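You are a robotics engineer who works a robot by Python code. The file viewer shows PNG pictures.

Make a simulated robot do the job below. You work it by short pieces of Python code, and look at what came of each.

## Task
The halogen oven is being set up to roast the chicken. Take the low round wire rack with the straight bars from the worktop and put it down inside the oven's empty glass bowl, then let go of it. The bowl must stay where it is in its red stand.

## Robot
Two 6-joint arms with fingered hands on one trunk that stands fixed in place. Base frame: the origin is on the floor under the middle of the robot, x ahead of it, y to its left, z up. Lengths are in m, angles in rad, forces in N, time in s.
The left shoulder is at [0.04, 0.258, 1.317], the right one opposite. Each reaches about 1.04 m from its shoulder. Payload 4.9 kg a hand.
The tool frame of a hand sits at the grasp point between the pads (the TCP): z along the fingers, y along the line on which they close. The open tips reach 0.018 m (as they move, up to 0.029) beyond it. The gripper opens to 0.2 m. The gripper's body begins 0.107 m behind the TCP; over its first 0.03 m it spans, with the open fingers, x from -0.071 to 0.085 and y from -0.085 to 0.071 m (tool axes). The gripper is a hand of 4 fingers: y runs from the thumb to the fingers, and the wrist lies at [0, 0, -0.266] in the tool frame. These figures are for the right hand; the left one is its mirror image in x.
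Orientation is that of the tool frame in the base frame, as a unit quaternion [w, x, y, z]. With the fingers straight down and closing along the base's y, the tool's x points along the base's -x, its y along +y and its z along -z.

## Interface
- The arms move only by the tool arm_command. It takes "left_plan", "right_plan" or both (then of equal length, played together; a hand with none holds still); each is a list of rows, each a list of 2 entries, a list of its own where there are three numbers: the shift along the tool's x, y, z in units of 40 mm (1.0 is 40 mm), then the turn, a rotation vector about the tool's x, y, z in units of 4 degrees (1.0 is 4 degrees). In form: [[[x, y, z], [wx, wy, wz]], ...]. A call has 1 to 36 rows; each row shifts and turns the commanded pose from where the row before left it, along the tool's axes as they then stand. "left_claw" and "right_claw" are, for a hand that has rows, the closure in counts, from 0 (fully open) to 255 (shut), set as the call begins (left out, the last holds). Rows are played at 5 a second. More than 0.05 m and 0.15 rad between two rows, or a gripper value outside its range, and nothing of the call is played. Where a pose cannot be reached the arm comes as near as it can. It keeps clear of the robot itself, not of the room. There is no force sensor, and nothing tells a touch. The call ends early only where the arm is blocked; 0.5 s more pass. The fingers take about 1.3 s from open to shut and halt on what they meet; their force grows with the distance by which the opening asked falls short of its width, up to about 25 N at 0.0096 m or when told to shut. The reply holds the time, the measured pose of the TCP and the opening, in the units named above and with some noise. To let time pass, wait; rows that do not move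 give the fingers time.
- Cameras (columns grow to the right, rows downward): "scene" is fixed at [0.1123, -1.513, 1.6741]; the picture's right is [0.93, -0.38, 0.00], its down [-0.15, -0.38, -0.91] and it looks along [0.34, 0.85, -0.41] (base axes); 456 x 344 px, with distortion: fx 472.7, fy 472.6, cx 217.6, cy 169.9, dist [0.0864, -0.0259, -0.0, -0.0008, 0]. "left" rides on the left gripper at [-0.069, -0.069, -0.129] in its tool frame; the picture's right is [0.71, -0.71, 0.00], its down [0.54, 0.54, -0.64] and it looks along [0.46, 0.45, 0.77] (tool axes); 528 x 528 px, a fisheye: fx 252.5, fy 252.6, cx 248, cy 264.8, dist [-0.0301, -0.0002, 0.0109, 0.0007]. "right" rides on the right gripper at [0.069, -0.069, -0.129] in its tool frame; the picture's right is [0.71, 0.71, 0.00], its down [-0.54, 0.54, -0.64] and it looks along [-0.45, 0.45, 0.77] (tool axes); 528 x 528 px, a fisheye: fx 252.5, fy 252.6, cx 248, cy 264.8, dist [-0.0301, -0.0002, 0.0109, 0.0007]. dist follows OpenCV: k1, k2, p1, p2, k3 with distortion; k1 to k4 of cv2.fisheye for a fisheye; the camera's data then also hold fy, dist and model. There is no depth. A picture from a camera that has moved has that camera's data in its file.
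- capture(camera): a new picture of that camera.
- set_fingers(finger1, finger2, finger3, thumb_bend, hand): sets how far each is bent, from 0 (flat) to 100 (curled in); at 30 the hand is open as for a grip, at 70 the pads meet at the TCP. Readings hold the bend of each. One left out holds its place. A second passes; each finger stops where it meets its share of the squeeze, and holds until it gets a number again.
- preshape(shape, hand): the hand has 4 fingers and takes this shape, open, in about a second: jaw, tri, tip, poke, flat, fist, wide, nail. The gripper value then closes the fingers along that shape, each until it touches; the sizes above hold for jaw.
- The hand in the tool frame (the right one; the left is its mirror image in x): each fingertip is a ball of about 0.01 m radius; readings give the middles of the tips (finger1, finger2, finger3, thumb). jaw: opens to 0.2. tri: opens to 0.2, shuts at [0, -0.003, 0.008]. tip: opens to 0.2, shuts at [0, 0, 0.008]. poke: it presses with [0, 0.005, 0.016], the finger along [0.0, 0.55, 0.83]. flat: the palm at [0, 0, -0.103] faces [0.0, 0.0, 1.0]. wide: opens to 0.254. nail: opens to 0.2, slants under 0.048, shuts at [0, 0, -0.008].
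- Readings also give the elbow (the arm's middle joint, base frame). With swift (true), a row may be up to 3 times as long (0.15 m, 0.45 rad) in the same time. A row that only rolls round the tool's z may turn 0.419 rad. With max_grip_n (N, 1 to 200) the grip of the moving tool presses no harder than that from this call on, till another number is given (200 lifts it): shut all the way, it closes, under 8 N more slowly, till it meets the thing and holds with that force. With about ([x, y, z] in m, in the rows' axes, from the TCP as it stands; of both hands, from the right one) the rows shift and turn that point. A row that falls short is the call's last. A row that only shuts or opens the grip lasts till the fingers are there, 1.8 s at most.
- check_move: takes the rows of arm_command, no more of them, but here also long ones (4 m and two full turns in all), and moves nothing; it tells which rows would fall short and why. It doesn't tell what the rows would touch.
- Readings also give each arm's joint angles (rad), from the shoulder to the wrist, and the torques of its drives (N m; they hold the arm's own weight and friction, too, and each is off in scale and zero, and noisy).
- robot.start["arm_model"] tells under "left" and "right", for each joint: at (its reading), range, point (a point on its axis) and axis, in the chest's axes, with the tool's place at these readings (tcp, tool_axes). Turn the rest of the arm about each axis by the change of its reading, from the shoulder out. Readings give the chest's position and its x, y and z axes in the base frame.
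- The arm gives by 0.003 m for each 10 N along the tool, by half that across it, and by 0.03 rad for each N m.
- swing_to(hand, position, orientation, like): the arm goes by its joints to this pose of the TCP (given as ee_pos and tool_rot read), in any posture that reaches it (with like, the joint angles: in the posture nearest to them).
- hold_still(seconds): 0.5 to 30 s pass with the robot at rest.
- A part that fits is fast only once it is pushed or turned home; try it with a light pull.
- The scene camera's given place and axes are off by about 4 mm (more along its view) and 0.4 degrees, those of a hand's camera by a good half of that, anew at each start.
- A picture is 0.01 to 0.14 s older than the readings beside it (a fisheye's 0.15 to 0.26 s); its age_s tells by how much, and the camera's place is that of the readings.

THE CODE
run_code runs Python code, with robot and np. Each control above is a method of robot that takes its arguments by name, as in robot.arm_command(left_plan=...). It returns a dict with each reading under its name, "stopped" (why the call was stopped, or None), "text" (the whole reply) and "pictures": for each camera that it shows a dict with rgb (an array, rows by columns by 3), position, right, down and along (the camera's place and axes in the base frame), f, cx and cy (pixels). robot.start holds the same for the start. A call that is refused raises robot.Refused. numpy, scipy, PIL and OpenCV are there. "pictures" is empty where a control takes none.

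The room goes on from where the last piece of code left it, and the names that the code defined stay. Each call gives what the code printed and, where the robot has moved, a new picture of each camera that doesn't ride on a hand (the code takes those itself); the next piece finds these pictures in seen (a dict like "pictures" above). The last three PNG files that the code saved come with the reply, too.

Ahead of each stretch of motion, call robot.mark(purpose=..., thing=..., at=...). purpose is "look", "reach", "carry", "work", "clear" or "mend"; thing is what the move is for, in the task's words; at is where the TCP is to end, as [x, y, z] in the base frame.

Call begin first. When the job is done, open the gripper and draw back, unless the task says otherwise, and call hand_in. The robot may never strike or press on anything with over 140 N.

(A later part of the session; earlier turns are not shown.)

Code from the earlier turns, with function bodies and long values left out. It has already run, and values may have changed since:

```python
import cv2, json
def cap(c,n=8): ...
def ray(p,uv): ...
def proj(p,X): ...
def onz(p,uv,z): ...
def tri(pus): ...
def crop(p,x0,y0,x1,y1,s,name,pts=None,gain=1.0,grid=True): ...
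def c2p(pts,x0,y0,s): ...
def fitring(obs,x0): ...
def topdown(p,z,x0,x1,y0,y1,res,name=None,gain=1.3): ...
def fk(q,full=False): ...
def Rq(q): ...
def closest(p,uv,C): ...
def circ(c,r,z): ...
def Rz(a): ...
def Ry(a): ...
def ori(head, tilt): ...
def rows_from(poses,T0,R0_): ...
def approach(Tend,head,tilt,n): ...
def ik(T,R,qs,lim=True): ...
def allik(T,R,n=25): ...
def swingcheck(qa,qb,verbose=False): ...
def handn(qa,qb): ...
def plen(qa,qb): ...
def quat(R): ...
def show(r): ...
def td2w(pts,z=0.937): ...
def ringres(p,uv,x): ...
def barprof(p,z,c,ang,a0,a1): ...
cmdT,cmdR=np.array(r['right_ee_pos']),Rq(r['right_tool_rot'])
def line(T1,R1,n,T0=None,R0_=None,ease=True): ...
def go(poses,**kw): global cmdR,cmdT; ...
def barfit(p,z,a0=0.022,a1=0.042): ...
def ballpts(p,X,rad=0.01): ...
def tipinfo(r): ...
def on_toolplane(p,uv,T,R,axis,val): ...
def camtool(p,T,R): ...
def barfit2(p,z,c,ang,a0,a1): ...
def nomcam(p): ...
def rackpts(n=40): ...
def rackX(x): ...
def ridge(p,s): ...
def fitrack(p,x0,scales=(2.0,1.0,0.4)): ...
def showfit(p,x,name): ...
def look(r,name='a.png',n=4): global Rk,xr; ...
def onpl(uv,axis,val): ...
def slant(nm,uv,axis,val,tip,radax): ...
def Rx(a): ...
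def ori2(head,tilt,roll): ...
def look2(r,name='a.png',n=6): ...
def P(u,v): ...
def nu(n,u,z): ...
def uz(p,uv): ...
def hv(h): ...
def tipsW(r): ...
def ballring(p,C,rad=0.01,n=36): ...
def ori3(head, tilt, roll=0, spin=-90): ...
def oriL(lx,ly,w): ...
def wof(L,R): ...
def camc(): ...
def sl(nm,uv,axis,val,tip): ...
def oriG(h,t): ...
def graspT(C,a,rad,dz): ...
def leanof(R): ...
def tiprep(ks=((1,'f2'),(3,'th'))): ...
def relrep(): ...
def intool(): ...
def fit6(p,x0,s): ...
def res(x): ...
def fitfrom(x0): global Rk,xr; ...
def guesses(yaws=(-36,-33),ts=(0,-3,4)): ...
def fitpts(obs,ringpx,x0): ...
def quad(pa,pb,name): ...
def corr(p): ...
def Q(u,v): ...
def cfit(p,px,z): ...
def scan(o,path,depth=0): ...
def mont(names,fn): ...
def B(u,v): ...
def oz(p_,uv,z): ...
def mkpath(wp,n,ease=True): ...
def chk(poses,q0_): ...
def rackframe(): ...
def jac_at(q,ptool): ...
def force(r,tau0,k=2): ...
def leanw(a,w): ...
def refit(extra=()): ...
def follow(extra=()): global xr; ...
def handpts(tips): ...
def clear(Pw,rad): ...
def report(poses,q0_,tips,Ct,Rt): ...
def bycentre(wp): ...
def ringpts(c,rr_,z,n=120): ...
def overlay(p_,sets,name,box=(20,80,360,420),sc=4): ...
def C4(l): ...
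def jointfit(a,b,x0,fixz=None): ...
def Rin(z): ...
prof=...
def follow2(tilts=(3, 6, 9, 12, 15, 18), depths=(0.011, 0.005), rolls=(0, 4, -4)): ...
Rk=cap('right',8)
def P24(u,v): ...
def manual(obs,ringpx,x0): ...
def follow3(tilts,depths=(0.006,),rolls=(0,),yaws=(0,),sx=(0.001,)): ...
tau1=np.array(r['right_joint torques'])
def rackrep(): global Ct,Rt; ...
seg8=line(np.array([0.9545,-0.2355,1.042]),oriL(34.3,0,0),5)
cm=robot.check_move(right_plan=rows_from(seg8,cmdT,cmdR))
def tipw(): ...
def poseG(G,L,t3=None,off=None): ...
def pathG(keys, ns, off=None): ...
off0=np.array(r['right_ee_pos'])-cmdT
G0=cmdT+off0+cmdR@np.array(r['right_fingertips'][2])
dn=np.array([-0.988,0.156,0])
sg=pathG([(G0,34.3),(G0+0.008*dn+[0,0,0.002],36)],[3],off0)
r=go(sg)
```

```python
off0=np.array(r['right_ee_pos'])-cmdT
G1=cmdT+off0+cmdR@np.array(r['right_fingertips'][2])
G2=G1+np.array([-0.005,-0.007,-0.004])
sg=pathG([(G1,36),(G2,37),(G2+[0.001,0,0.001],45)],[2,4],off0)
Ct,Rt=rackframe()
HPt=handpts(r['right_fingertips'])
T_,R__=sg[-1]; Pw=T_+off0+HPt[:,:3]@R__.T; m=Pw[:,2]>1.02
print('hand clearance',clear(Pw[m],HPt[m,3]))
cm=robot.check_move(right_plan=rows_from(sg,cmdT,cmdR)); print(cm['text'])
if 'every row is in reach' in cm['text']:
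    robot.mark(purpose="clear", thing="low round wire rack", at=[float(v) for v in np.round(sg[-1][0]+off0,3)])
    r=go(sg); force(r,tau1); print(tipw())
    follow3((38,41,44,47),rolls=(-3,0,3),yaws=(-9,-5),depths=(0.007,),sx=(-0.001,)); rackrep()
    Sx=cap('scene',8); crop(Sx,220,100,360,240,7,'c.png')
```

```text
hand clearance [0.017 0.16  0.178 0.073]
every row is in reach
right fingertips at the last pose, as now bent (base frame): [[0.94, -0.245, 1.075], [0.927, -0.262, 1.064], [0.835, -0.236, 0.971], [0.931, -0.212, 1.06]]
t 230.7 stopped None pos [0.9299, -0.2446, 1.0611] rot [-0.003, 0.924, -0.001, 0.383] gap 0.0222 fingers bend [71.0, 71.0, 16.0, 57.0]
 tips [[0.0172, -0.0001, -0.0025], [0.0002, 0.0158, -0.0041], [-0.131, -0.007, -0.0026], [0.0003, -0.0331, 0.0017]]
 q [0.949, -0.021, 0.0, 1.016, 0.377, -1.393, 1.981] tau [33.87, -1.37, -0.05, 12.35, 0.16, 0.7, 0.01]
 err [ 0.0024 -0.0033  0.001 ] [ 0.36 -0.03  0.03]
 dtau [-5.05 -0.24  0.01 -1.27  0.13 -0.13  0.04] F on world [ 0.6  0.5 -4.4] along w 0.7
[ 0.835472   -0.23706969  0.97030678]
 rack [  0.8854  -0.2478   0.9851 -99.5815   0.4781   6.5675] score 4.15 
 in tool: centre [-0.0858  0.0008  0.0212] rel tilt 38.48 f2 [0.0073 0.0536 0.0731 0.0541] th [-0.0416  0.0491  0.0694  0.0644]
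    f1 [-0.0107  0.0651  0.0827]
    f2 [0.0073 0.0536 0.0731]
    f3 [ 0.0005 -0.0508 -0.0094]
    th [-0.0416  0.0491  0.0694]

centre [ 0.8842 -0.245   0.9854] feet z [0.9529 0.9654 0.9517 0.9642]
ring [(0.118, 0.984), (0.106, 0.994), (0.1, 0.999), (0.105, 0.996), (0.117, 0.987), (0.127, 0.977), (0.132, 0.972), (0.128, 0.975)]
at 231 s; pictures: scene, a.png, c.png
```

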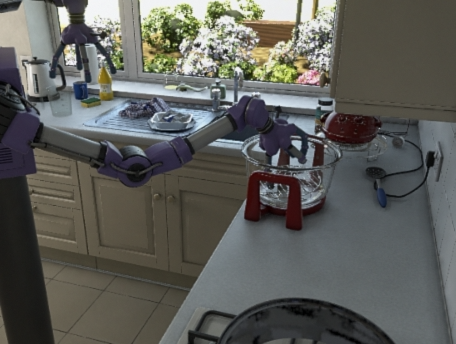

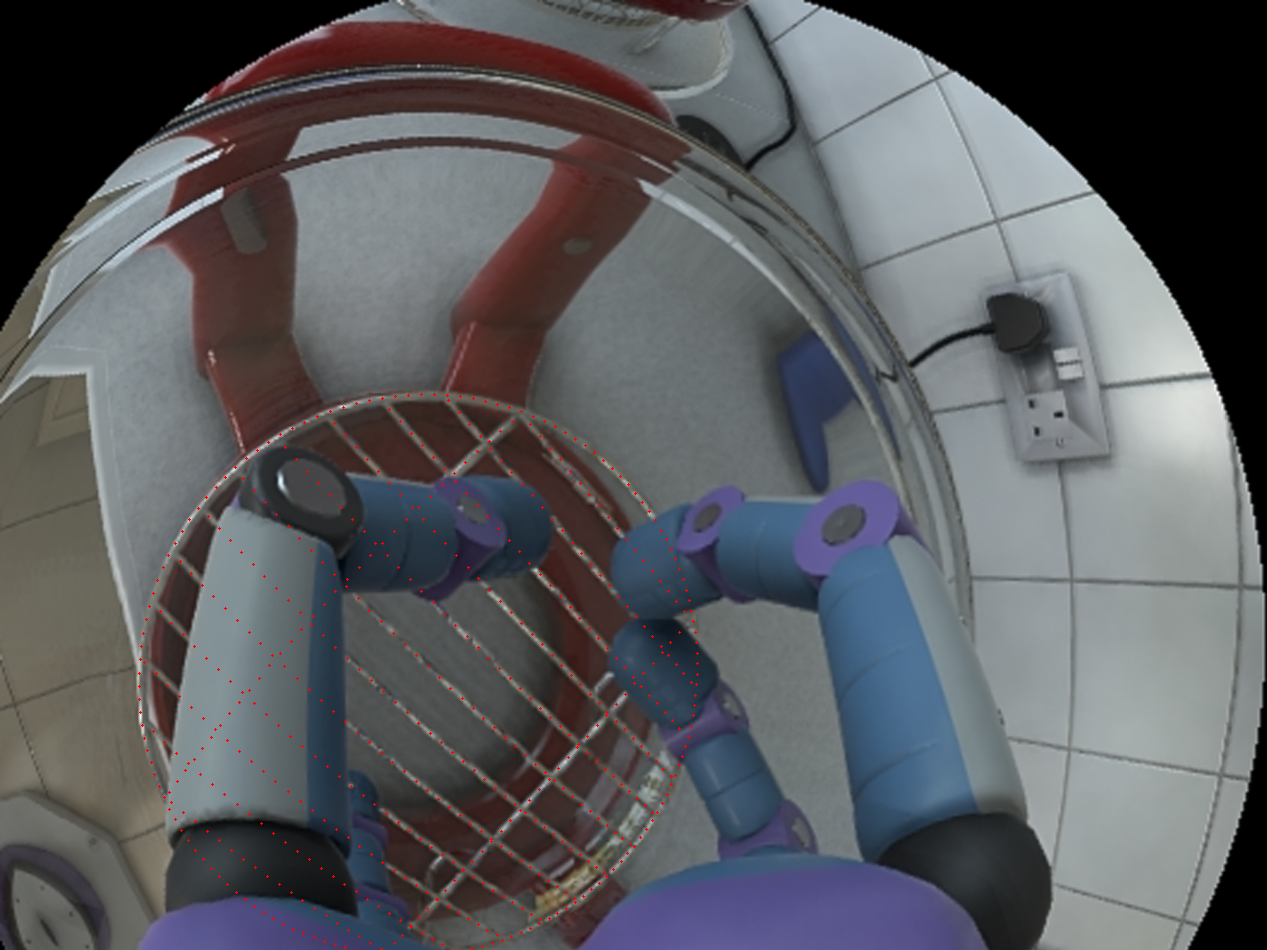

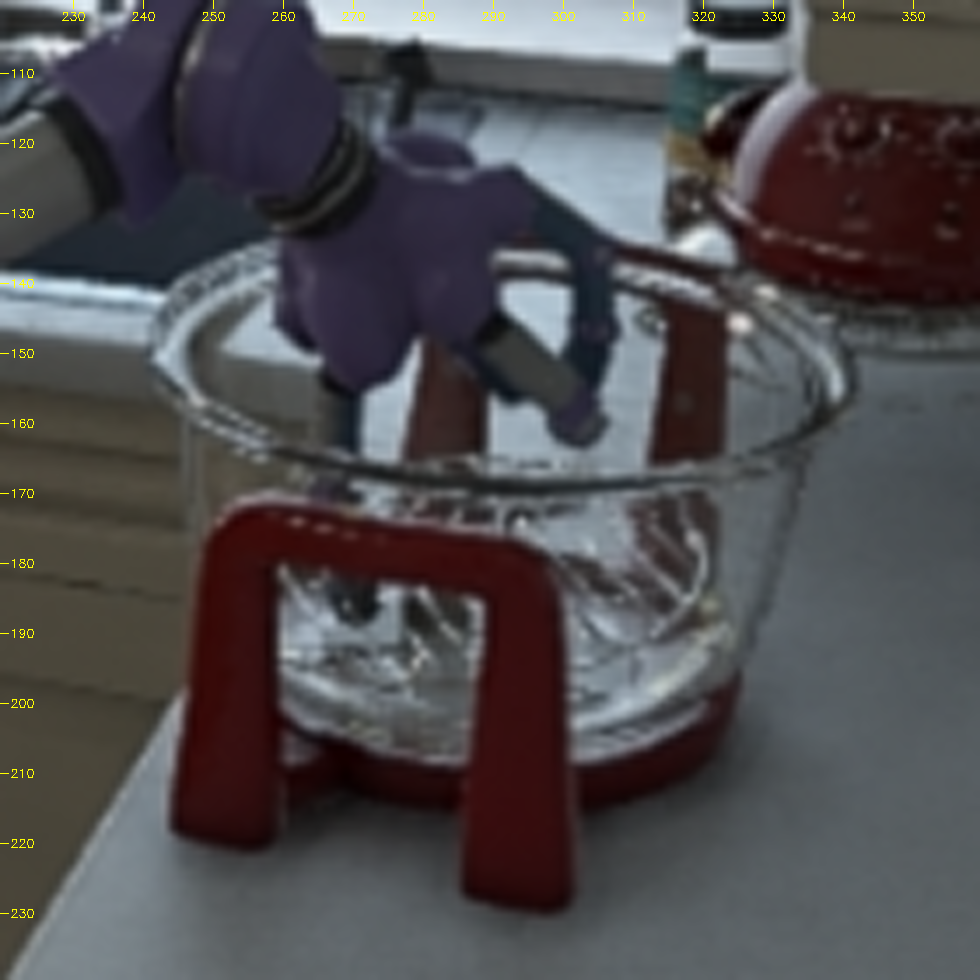

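```python
tau2=np.array(r['right_joint torques'])
off0=np.array(r['right_ee_pos'])-cmdT
G1=cmdT+off0+cmdR@np.array(r['right_fingertips'][2])
sg=pathG([(G1,45),(G1+[-0.004,0.0005,-0.001],45),(G1+[-0.0055,0.0008,-0.006],45)],[1,2],off0)
T_,R__=sg[-1]; Pw=T_+off0+HPt[:,:3]@R__.T; m=Pw[:,2]>1.02
print('hand clearance',clear(Pw[m],HPt[m,3]))
r=go(sg); force(r,tau2); print(tipw())
follow3((38,41,44,47),rolls=(-3,0,3),yaws=(-9,-5),depths=(0.007,),sx=(-0.001,)); rackrep()
```

```text
hand clearance [0.01  0.167 0.184 0.068]
t 231.8 stopped None pos [0.9259, -0.2444, 1.0563] rot [-0.001, 0.924, -0.002, 0.383] gap 0.0222 fingers bend [71.0, 71.0, 19.0, 57.0]
 tips [[0.0172, -0.0001, -0.0025], [0.0002, 0.0158, -0.0041], [-0.1263, -0.0067, -0.0002], [0.0003, -0.0331, 0.0017]]
 q [0.93, -0.023, 0.0, 1.04, 0.379, -1.401, 1.984] tau [30.11, -2.94, -0.11, 11.09, 0.41, -0.18, 0.08]
 err [ 0.0039 -0.0039  0.0022] [ 0.19 -0.03 -0.17]
 dtau [-3.76 -1.57 -0.06 -1.26  0.25 -0.88  0.07] F on world [-3.9  0.9 -2. ] along w -0.1
[ 0.83651537 -0.23713684  0.96711337]
 rack [  0.8868  -0.2486   0.9783 -99.9916  -0.3282   3.2862] score 3.76 
 in tool: centre [-0.0844  0.0015  0.0271] rel tilt 41.88 f2 [0.0084 0.0443 0.0794 0.0451] th [-0.0406  0.0398  0.0761  0.0568]
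    f1 [-0.0095  0.0551  0.0899]
    f2 [0.0084 0.0443 0.0794]
    f3 [ 0.0002 -0.0501 -0.0075]
    th [-0.0406  0.0398  0.0761]

centre [ 0.8854 -0.2455  0.9774] feet z [0.947  0.9533 0.9477 0.9539]
ring [(0.119, 0.978), (0.108, 0.983), (0.102, 0.984), (0.106, 0.982), (0.117, 0.977), (0.126, 0.972), (0.131, 0.971), (0.128, 0.973)]
at 232 s; pictures: scene, a.png
```

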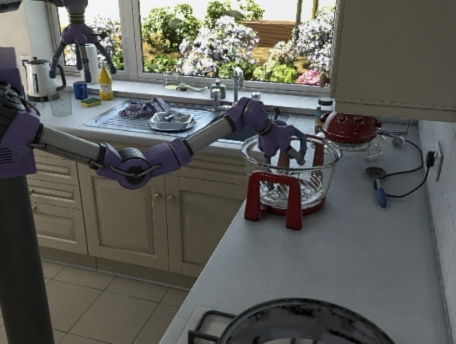

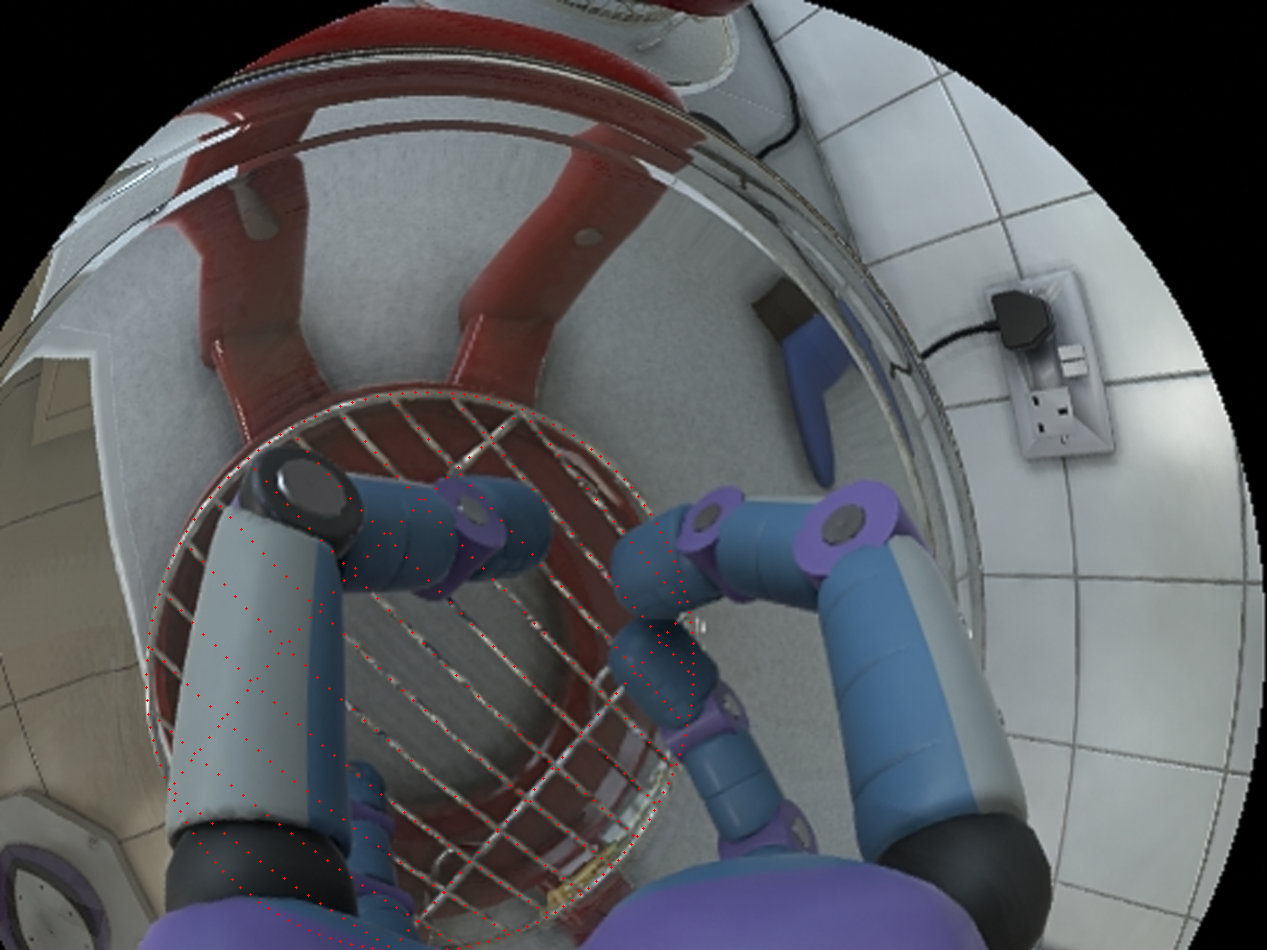

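```python
T3U=np.array([-0.131,-0.007,-0.0026]); OFFU=np.array([0.0025,-0.0035,0.0005])
def pathU(keys,ns):
    out=[]
    for (G0,L0),(G1,L1),n in zip(keys[:-1],keys[1:],ns):
        for i in range(1,n+1):
            f_=i/n; out.append(poseG(np.array(G0)*(1-f_)+np.array(G1)*f_,L0*(1-f_)+L1*f_,t3=T3U,off=OFFU))
    return out
Gc=cmdT+OFFU+cmdR@T3U; print(Gc)
sg=pathU([(Gc,45),(Gc+[0,0,-0.003],45),((0.841,-0.2375,0.9655),43),((0.840,-0.2375,0.9655),32)],[1,2,5])
cm=robot.check_move(right_plan=rows_from(sg,cmdT,cmdR)); print(cm['text'])
if 'every row is in reach' in cm['text']:
    robot.mark(purpose="clear", thing="low round wire rack", at=[float(v) for v in np.round(sg[-1][0]+OFFU,3)])
    r=go(sg); force(r,tau1); print(tipw())
    follow3((29,32,35,38),rolls=(-3,0,3),yaws=(-9,-5),depths=(0.005,),sx=(0.0,)); rackrep()
    crop(Rk,110,270,210,400,8,'b.png')
```

```text
[ 0.82999932 -0.236952    0.96379812]
every row is in reach
right fingertips at the last pose, as now bent (base frame): [[0.965, -0.244, 1.045], [0.95, -0.261, 1.037], [0.845, -0.237, 0.967], [0.953, -0.211, 1.032]]
t 233.9 stopped None pos [0.9526, -0.2433, 1.0323] rot [-0.002, 0.961, -0.001, 0.277] gap 0.0222 fingers bend [71.0, 71.0, 17.0, 57.0]
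 tips [[0.0172, -0.0001, -0.0025], [0.0002, 0.0158, -0.0041], [-0.1293, -0.0071, -0.0019], [0.0003, -0.0331, 0.0017]]
 q [1.386, -0.017, 0.0, 0.213, 0.325, -1.218, 1.929] tau [38.75, -0.84, -0.11, 13.63, 0.08, 0.86, 0.0]
 err [ 0.0026 -0.0023  0.0001] [ 0.25 -0.16 -0.05]
 dtau [-0.17  0.29 -0.05  0.01  0.05  0.03  0.03] F on world [ 0.1  0.1 -0.1] along w 0.1
[ 0.8421318  -0.23581464  0.96511923]
 rack [   0.8928   -0.2497    0.9703 -100.3495   -1.4018   -4.0852] score 3.83 
 in tool: centre [-0.0843  0.0026  0.0205] rel tilt 36.39 f2 [0.0044 0.0551 0.0697 0.0553] th [-0.0444  0.0497  0.0658  0.0666]
    f1 [-0.0137  0.0666  0.0787]
    f2 [0.0044 0.0551 0.0697]
    f3 [-0.0007 -0.0505 -0.0085]
    th [-0.0444  0.0497  0.0658]

centre [ 0.8922 -0.2455  0.9701] feet z [0.9457 0.9379 0.9484 0.9406]
ring [(0.117, 0.973), (0.111, 0.966), (0.109, 0.962), (0.111, 0.962), (0.117, 0.967), (0.122, 0.974), (0.124, 0.978), (0.122, 0.978)]
at 234 s; pictures: scene, a.png, b.png
```

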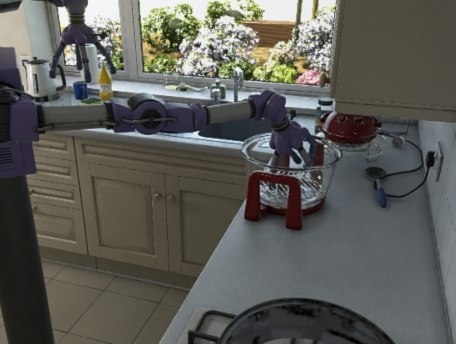

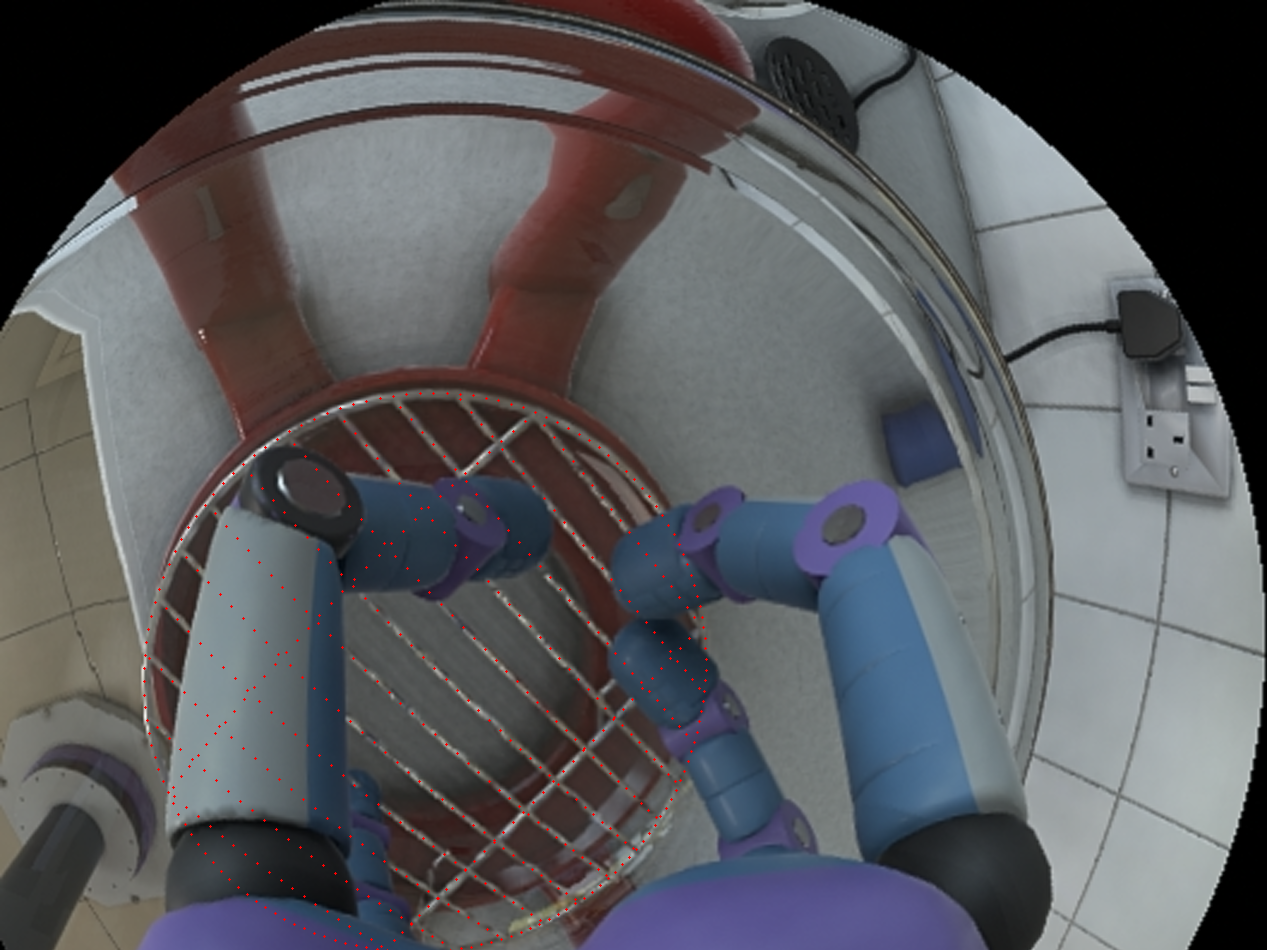

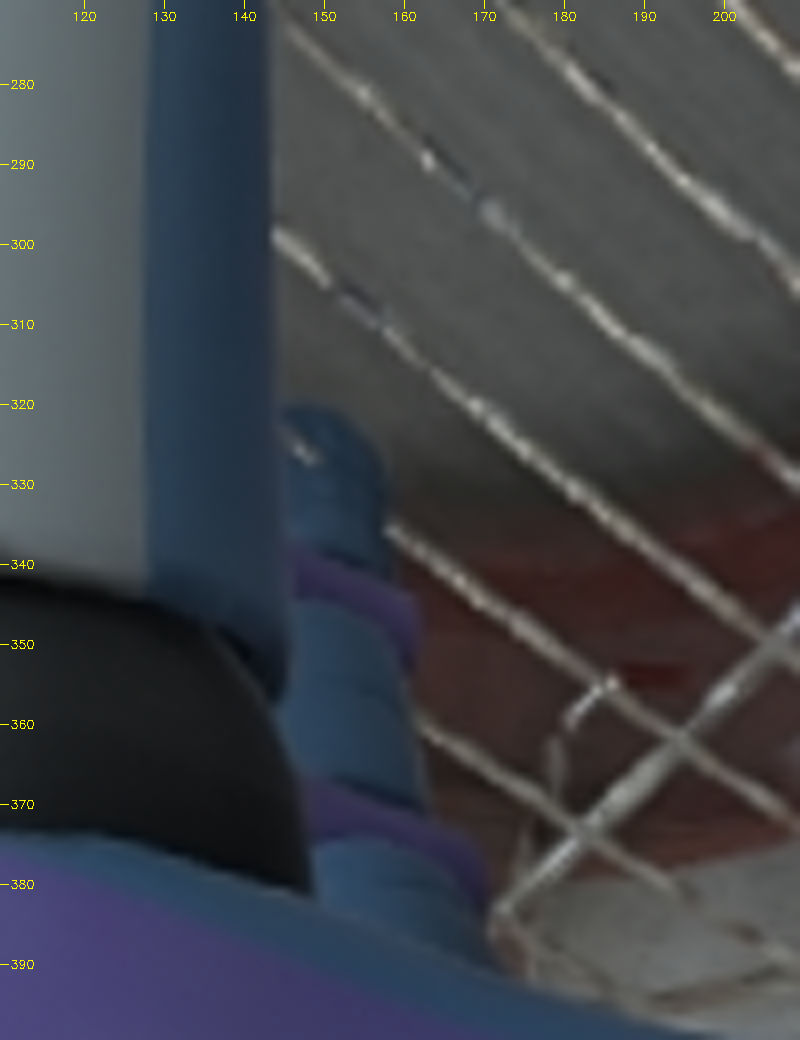

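```python
Rbowl_ref=Rk; Sref=cap('scene',8)
robot.mark(purpose="mend", thing="low round wire rack", at=[0.918,-0.241,1.040])
Tend=np.array([0.918,-0.241,1.040])-OFFU
s1=line(cmdT+[-0.002,0,0.008],oriL(31.5,0,0),4,ease=False)
s2=line(Tend,oriL(27.5,0,0),6,T0=s1[-1][0],R0_=s1[-1][1])
sg=s1+s2
cm=robot.check_move(right_plan=rows_from(sg,cmdT,cmdR)); print(cm['text'])
if 'every row is in reach' in cm['text']:
    r=go(sg,right_claw=135); force(r,tau1); print(tipw())
    follow3((4,7,10,13),rolls=(-4,0,4),yaws=(-15,-10,-5),depths=(0.008,),sx=(0.0,)); rackrep()
    crop(Rk,130,250,230,380,8,'b.png')
    Sx=cap('scene',8); crop(Sx,220,100,360,240,7,'c.png')
```

```text
every row is in reach
right fingertips at the last pose, as now bent (base frame): [[0.931, -0.241, 1.051], [0.916, -0.258, 1.044], [0.801, -0.233, 0.982], [0.918, -0.208, 1.04]]
t 236.5 stopped None pos [0.9171, -0.239, 1.0398] rot [0.0, 0.972, 0.0, 0.237] gap 0.1203 wide bend [47.0, 49.0, 37.0, 47.0]
 tips [[0.0666, 0.0002, 0.0082], [0.0022, 0.0616, 0.007], [-0.0918, 0.0005, 0.008], [-0.0002, -0.0657, 0.0078]]
 q [1.21, -0.026, 0.0, 0.595, 0.449, -1.583, 2.061] tau [37.64, -1.56, -0.14, 13.72, -0.05, 0.67, 0.04]
 err [ 0.0016 -0.0015  0.0003] [-0.    0.09  0.  ]
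 dtau [-1.28 -0.43 -0.08  0.1  -0.08 -0.16  0.07] F on world [-0.6 -0.1 -0.3] along w -0.3
[ 0.83928512 -0.2395      0.99044329]
 rack [  0.8831  -0.2471   1.0129 -95.9315   1.5738  17.1614] score 3.61 
 in tool: centre [-0.0423  0.0053  0.0088] rel tilt 10.2 f2 [0.0513 0.0493 0.0094 0.0712] th [-0.075   0.0334  0.0088  0.0821]
    f1 [-0.0165  0.1059  0.0199]
    f2 [0.0513 0.0493 0.0094]
    f3 [ 0.0004 -0.0491 -0.0079]
    th [-0.075   0.0334  0.0088]

centre [ 0.8836 -0.2443  1.0125] feet z [0.9721 1.0045 0.9689 1.0013]
ring [(0.117, 1.009), (0.103, 1.035), (0.095, 1.047), (0.104, 1.039), (0.119, 1.016), (0.127, 0.99), (0.128, 0.978), (0.125, 0.986)]
at 236 s; pictures: scene, a.png, b.png, c.png
```

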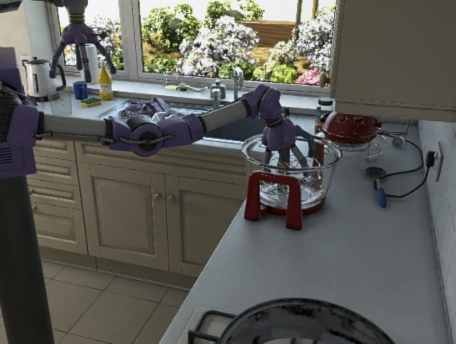

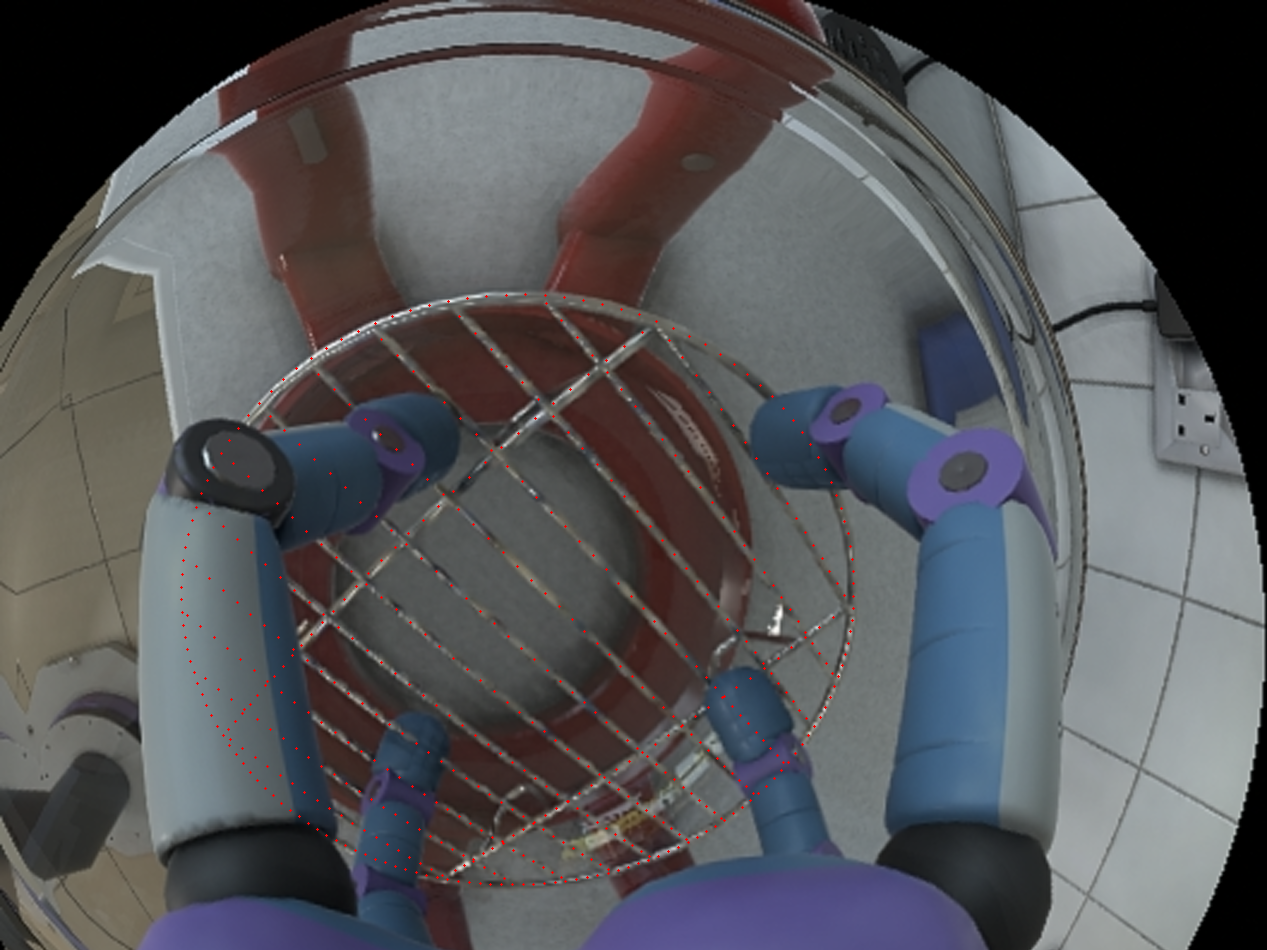

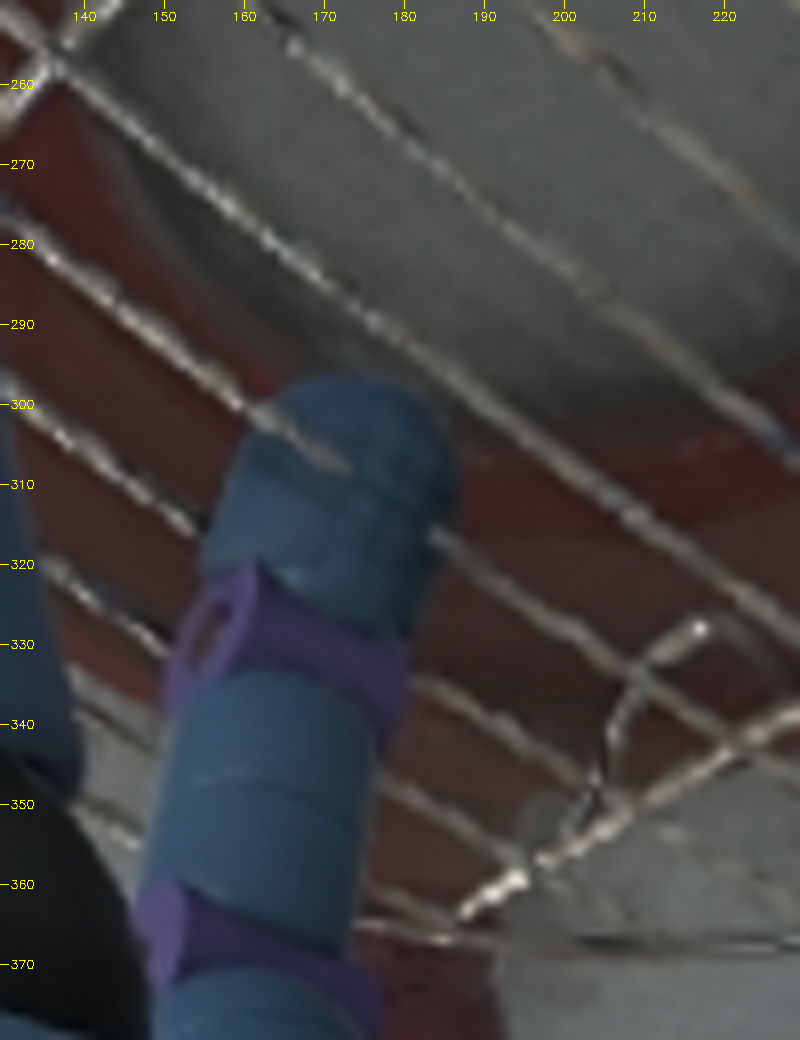

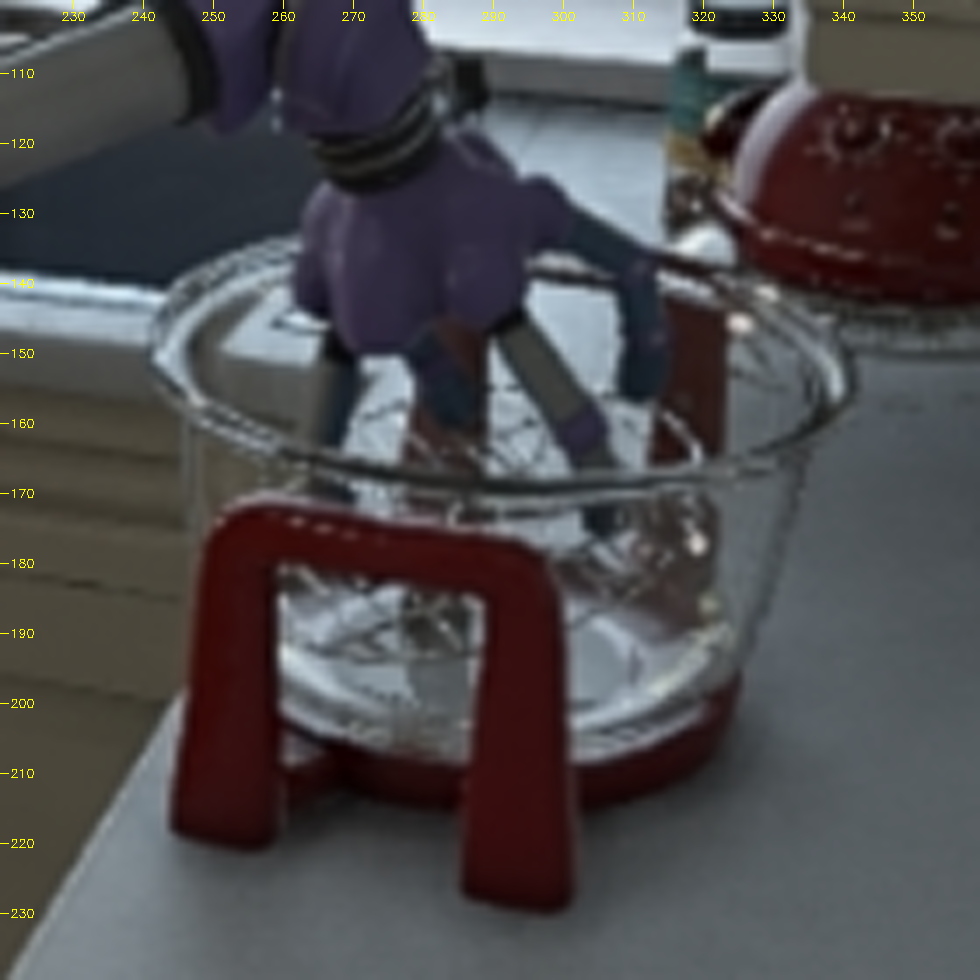

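```python
ps=robot.capture(camera='scene'); pr=robot.capture(camera='right')
from PIL import Image
Image.fromarray(ps['pictures']['scene']['rgb']).resize((1368,1032),Image.LANCZOS).save('s.png')
Image.fromarray(pr['pictures']['right']['rgb']).resize((1267,1267),Image.LANCZOS).save('r.png')
print(pr['text'])
```

```text
taken
at 236 s; pictures: s.png, r.png
```

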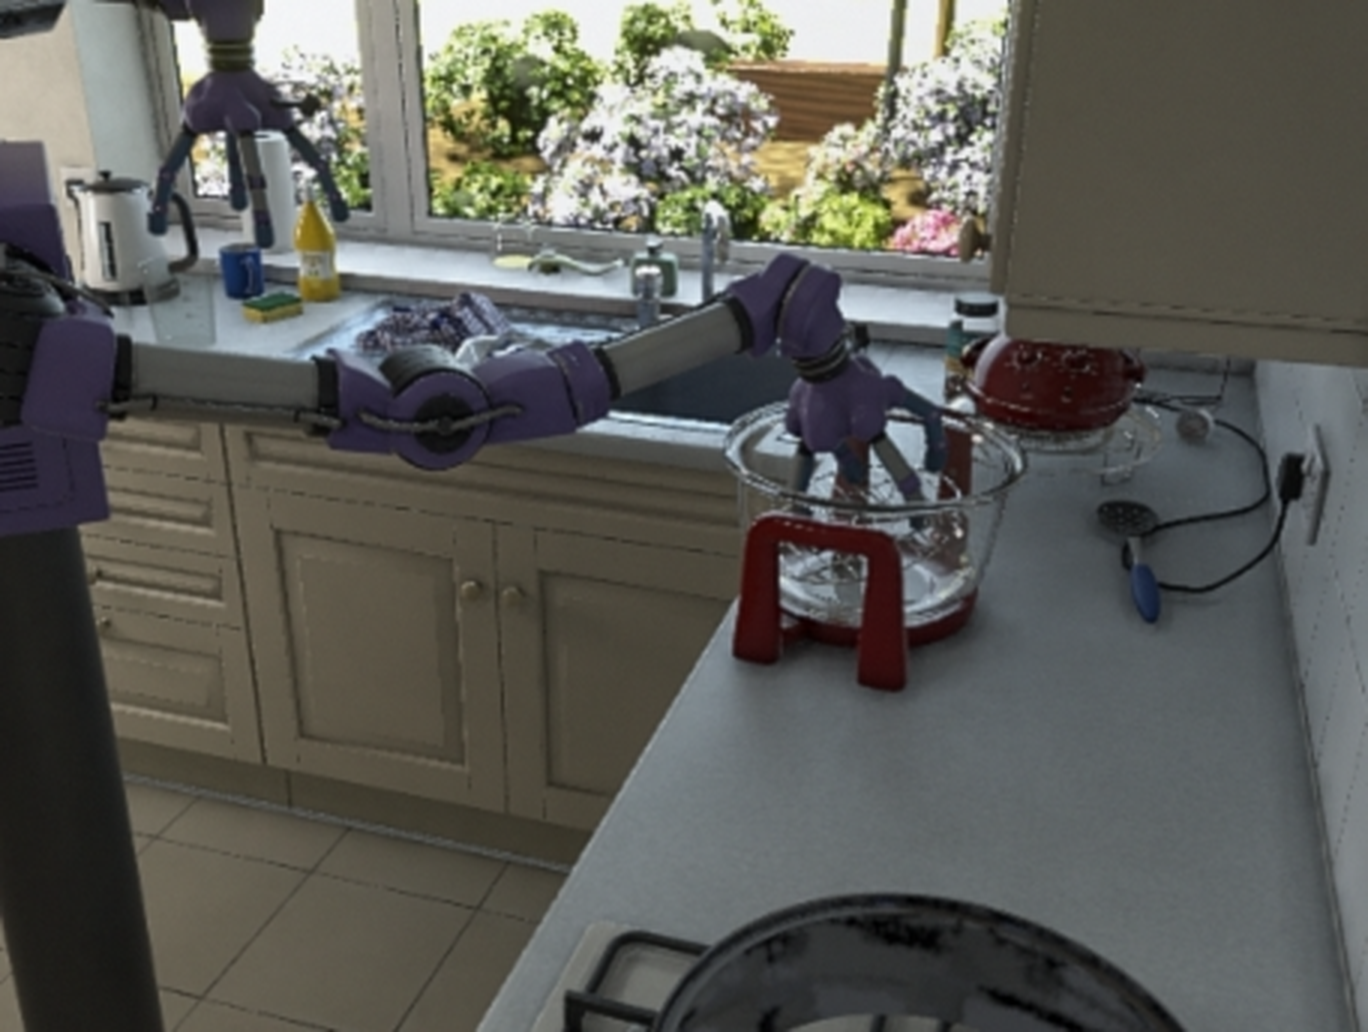

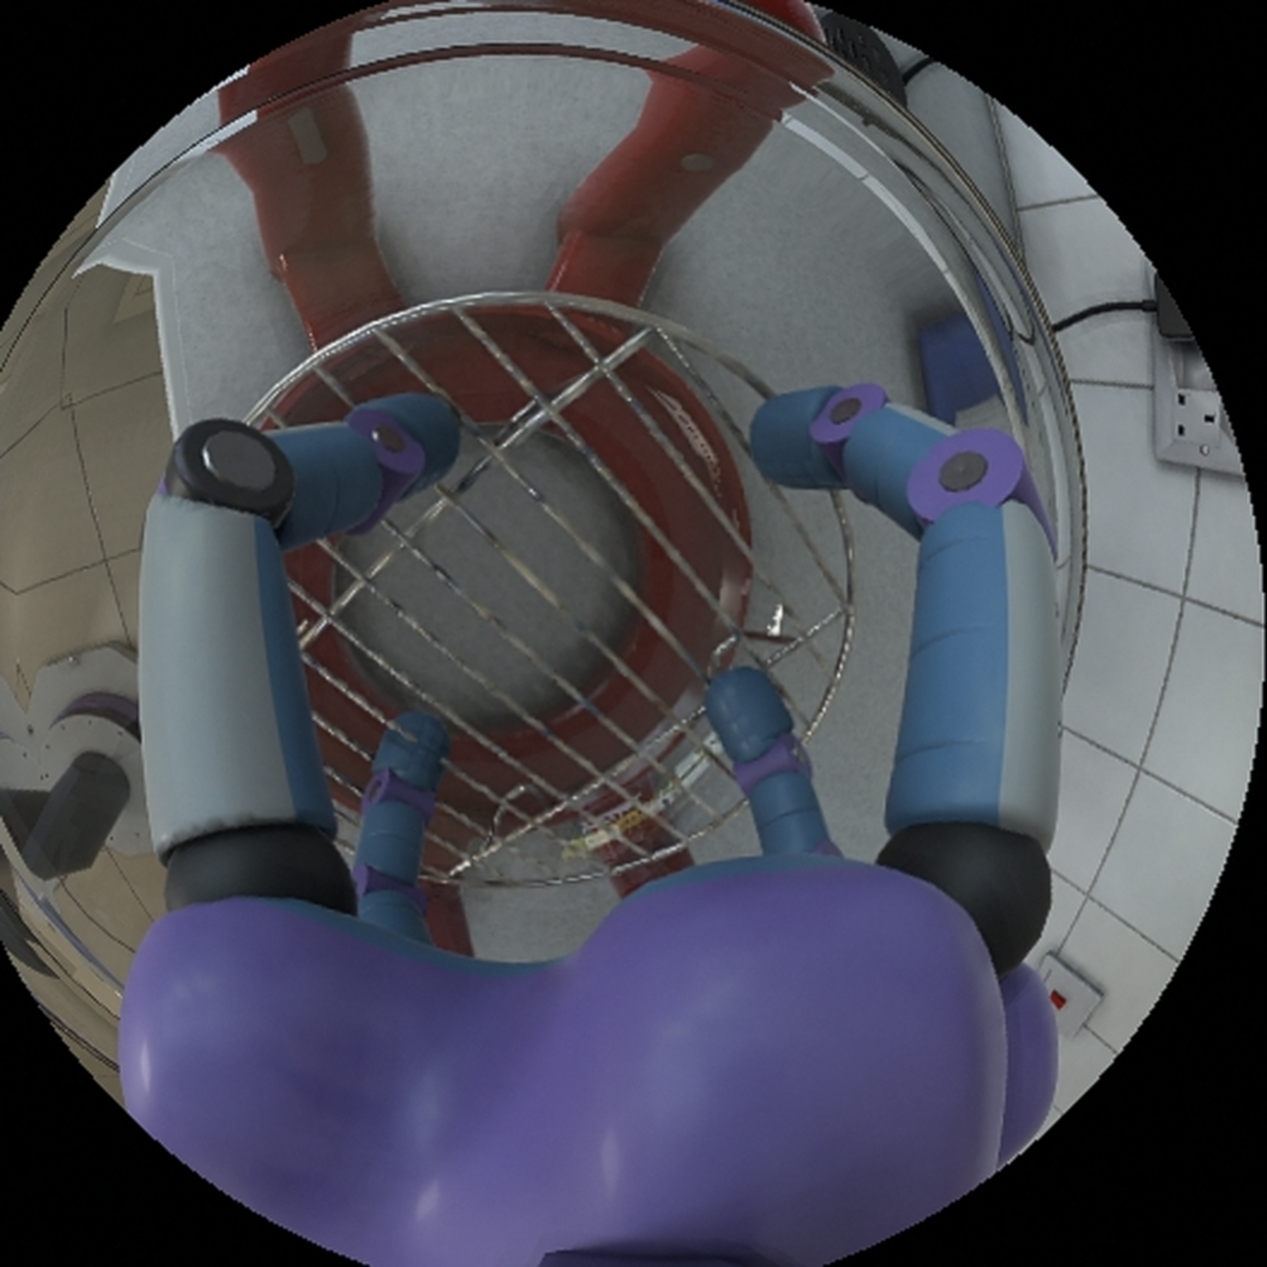

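```python
def bowlshift(n=6):
    S_=cap('scene',n)
    a=cv2.cvtColor(Sref['rgb'],cv2.COLOR_RGB2GRAY).astype(np.float32); b=cv2.cvtColor(S_['rgb'],cv2.COLOR_RGB2GRAY).astype(np.float32)
    out=[]
    for (x0,y0,x1,y1) in [(240,200,266,226),(280,205,310,234),(305,195,332,220)]:
        M=np.eye(2,3,dtype=np.float32)
        try:
            cc,M=cv2.findTransformECC(a[y0:y1,x0:x1].copy(),b[y0:y1,x0:x1].copy(),M,cv2.MOTION_TRANSLATION,(3,100,1e-5),None,1)
            out.append((round(float(M[0,2]),2),round(float(M[1,2]),2),round(cc,3)))
        except cv2.error as e: out.append(None)
    print('bowl shift px (1px~3mm)',out); return S_
S_=bowlshift()
print(type(Sref), r['right_ee_pos'], r['right_fingertips'], cmdT)
follow3([10,14],depths=(0.008,),yaws=(0,-5,5))
rackrep()
def slant():
    Ct_,Rt_=rackframe(); t3=np.array(r['right_fingertips'][2]); rr=np.hypot(*t3[:2])
    s_=np.interp(rr,[0.06,0.077,0.09,0.1045,0.11,0.12,0.13,0.138],[33,25,17,1,-7,-14,-21,-27])
    ny=Rt_[:,1]; away=np.degrees(np.arctan2(ny[2],ny[0]))
    print('f3 r',round(rr,4),'distal',round(s_,1),'rack away',round(away,1),'rel slant',round(s_+away,1))
    for k,nm in enumerate(['f1','f2','f3','th']): print('   ',nm,(Rt_.T@(np.array(r['right_fingertips'][k])-Ct_)).round(4))
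slant()
print(prof[::4].round(3))
```

```text
bowl shift px (1px~3mm) [(-0.01, 0.09, 0.996), (0.01, 0.16, 0.981), (0.17, -0.05, 0.964)]
<class 'dict'> [0.9171, -0.239, 1.0398] [[0.0666, 0.0002, 0.0082], [0.0022, 0.0616, 0.007], [-0.0918, 0.0005, 0.008], [-0.0002, -0.0657, 0.0078]] [ 0.9155 -0.2375  1.0395]
 rack [  0.8837  -0.2433   1.0149 -95.7894   0.8638  17.8311] score 2.57 
 in tool: centre [-0.0409  0.0015  0.0074] rel tilt 9.6 f2 [0.0556 0.0483 0.0065 0.0737] th [-0.0708  0.0332  0.0075  0.0782]
    f1 [-0.0118  0.1055  0.0171]
    f2 [0.0556 0.0483 0.0065]
    f3 [ 0.0039 -0.0499 -0.0091]
    th [-0.0708  0.0332  0.0075]

centre [ 0.8842 -0.2405  1.0144] feet z [0.9728 1.0064 0.9711 1.0047]
ring [(0.113, 1.013), (0.1, 1.038), (0.095, 1.05), (0.107, 1.041), (0.123, 1.016), (0.129, 0.99), (0.127, 0.979), (0.122, 0.988)]
f3 r 0.0918 distal 15.0 rack away 9.5 rel slant 24.5
    f1 [-0.0118  0.1055  0.0171]
    f2 [0.0556 0.0483 0.0065]
    f3 [ 0.0039 -0.0499 -0.0091]
    th [-0.0708  0.0332  0.0075]
[[0.    0.951]
 [0.01  0.951]
 [0.02  0.951]
 [0.03  0.951]
 [0.04  0.951]
 [0.05  0.951]
 [0.06  0.951]
 [0.07  0.951]
 [0.08  0.951]
 [0.09  0.951]
 [0.1   0.951]
 [0.117 0.959]
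 [0.125 0.969]
 [0.129 0.98 ]
 [0.131 0.99 ]
 [0.134 1.001]
 [0.135 1.011]
 [0.137 1.021]
 [0.138 1.032]
 [0.139 1.042]
 [0.14  1.053]
 [0.141 1.063]
 [0.142 1.074]
 [0.142 1.084]
 [0.143 1.095]
 [0.143 1.105]
 [0.153 1.107]
 [0.166 1.107]]
at 236 s; pictures: a.png
```

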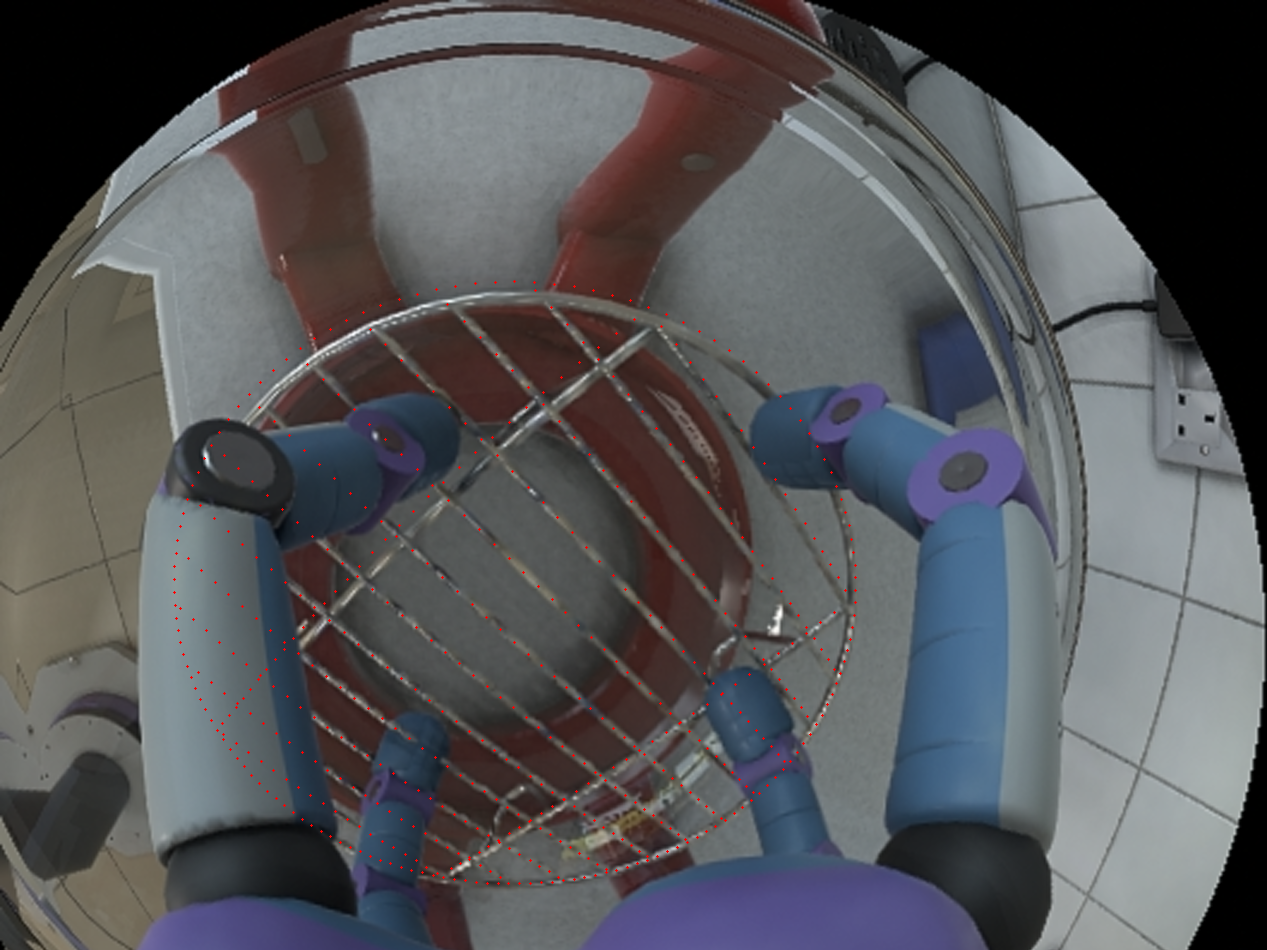

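```python
tauB=np.array([37.64,-1.56,-0.14,13.72,-0.05,0.67,0.04])
robot.mark(purpose="mend",thing="low round wire rack",at=[0.905,-0.239,1.018])
T1=cmdT+[-0.009,0,-0.008]
r=go(line(T1,oriL(27.5,0,0),5))
force(r,tauB); print(tipw())
follow3([10,14,18],depths=(0.008,),yaws=(-6,-3)); rackrep(); slant(); S_=bowlshift()
```

```text
t 238.0 stopped None pos [0.9107, -0.2408, 1.0347] rot [-0.002, 0.971, -0.002, 0.241] gap 0.1202 wide bend [47.0, 49.0, 38.0, 47.0]
 tips [[0.0666, 0.0002, 0.0082], [0.0043, 0.0614, 0.0066], [-0.0905, 0.0004, 0.0096], [-0.0002, -0.0654, 0.0085]]
 q [1.155, -0.024, 0.0, 0.684, 0.468, -1.618, 2.075] tau [33.32, -1.68, 0.03, 11.23, 0.21, -0.79, 0.04]
 err [ 0.0042 -0.0033  0.0032] [ 0.28 -0.38 -0.17]
 dtau [-4.32 -0.12  0.17 -2.49  0.26 -1.46  0.  ] F on world [-6.8  0.6 -2.5] along w -1.1
[ 0.83519136 -0.24073365  0.98389635]
 rack [  0.8795  -0.2473   1.0082 -95.2572   1.5873  17.6105] score 4.0 
 in tool: centre [-0.041   0.0048  0.0093] rel tilt 10.09 f2 [0.0523 0.0491 0.0103 0.0718] th [-0.0736  0.0334  0.0083  0.0808]
    f1 [-0.0142  0.1049  0.0199]
    f2 [0.0523 0.0491 0.0103]
    f3 [ 0.     -0.0489 -0.009 ]
    th [-0.0736  0.0334  0.0083]

centre [ 0.8788 -0.2454  1.0073] feet z [0.9665 0.9999 0.9633 0.9968]
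ring [(0.119, 1.004), (0.102, 1.03), (0.09, 1.043), (0.1, 1.035), (0.118, 1.011), (0.13, 0.985), (0.132, 0.972), (0.129, 0.98)]
f3 r 0.0905 distal 16.4 rack away 10.1 rel slant 26.5
    f1 [-0.0142  0.1049  0.0199]
    f2 [0.0523 0.0491 0.0103]
    f3 [ 0.     -0.0489 -0.009 ]
    th [-0.0736  0.0334  0.0083]
bowl shift px (1px~3mm) [(-0.02, -0.0, 0.997), (0.02, 0.26, 0.968), (0.11, -0.02, 0.965)]
at 238 s; pictures: scene, a.png
```

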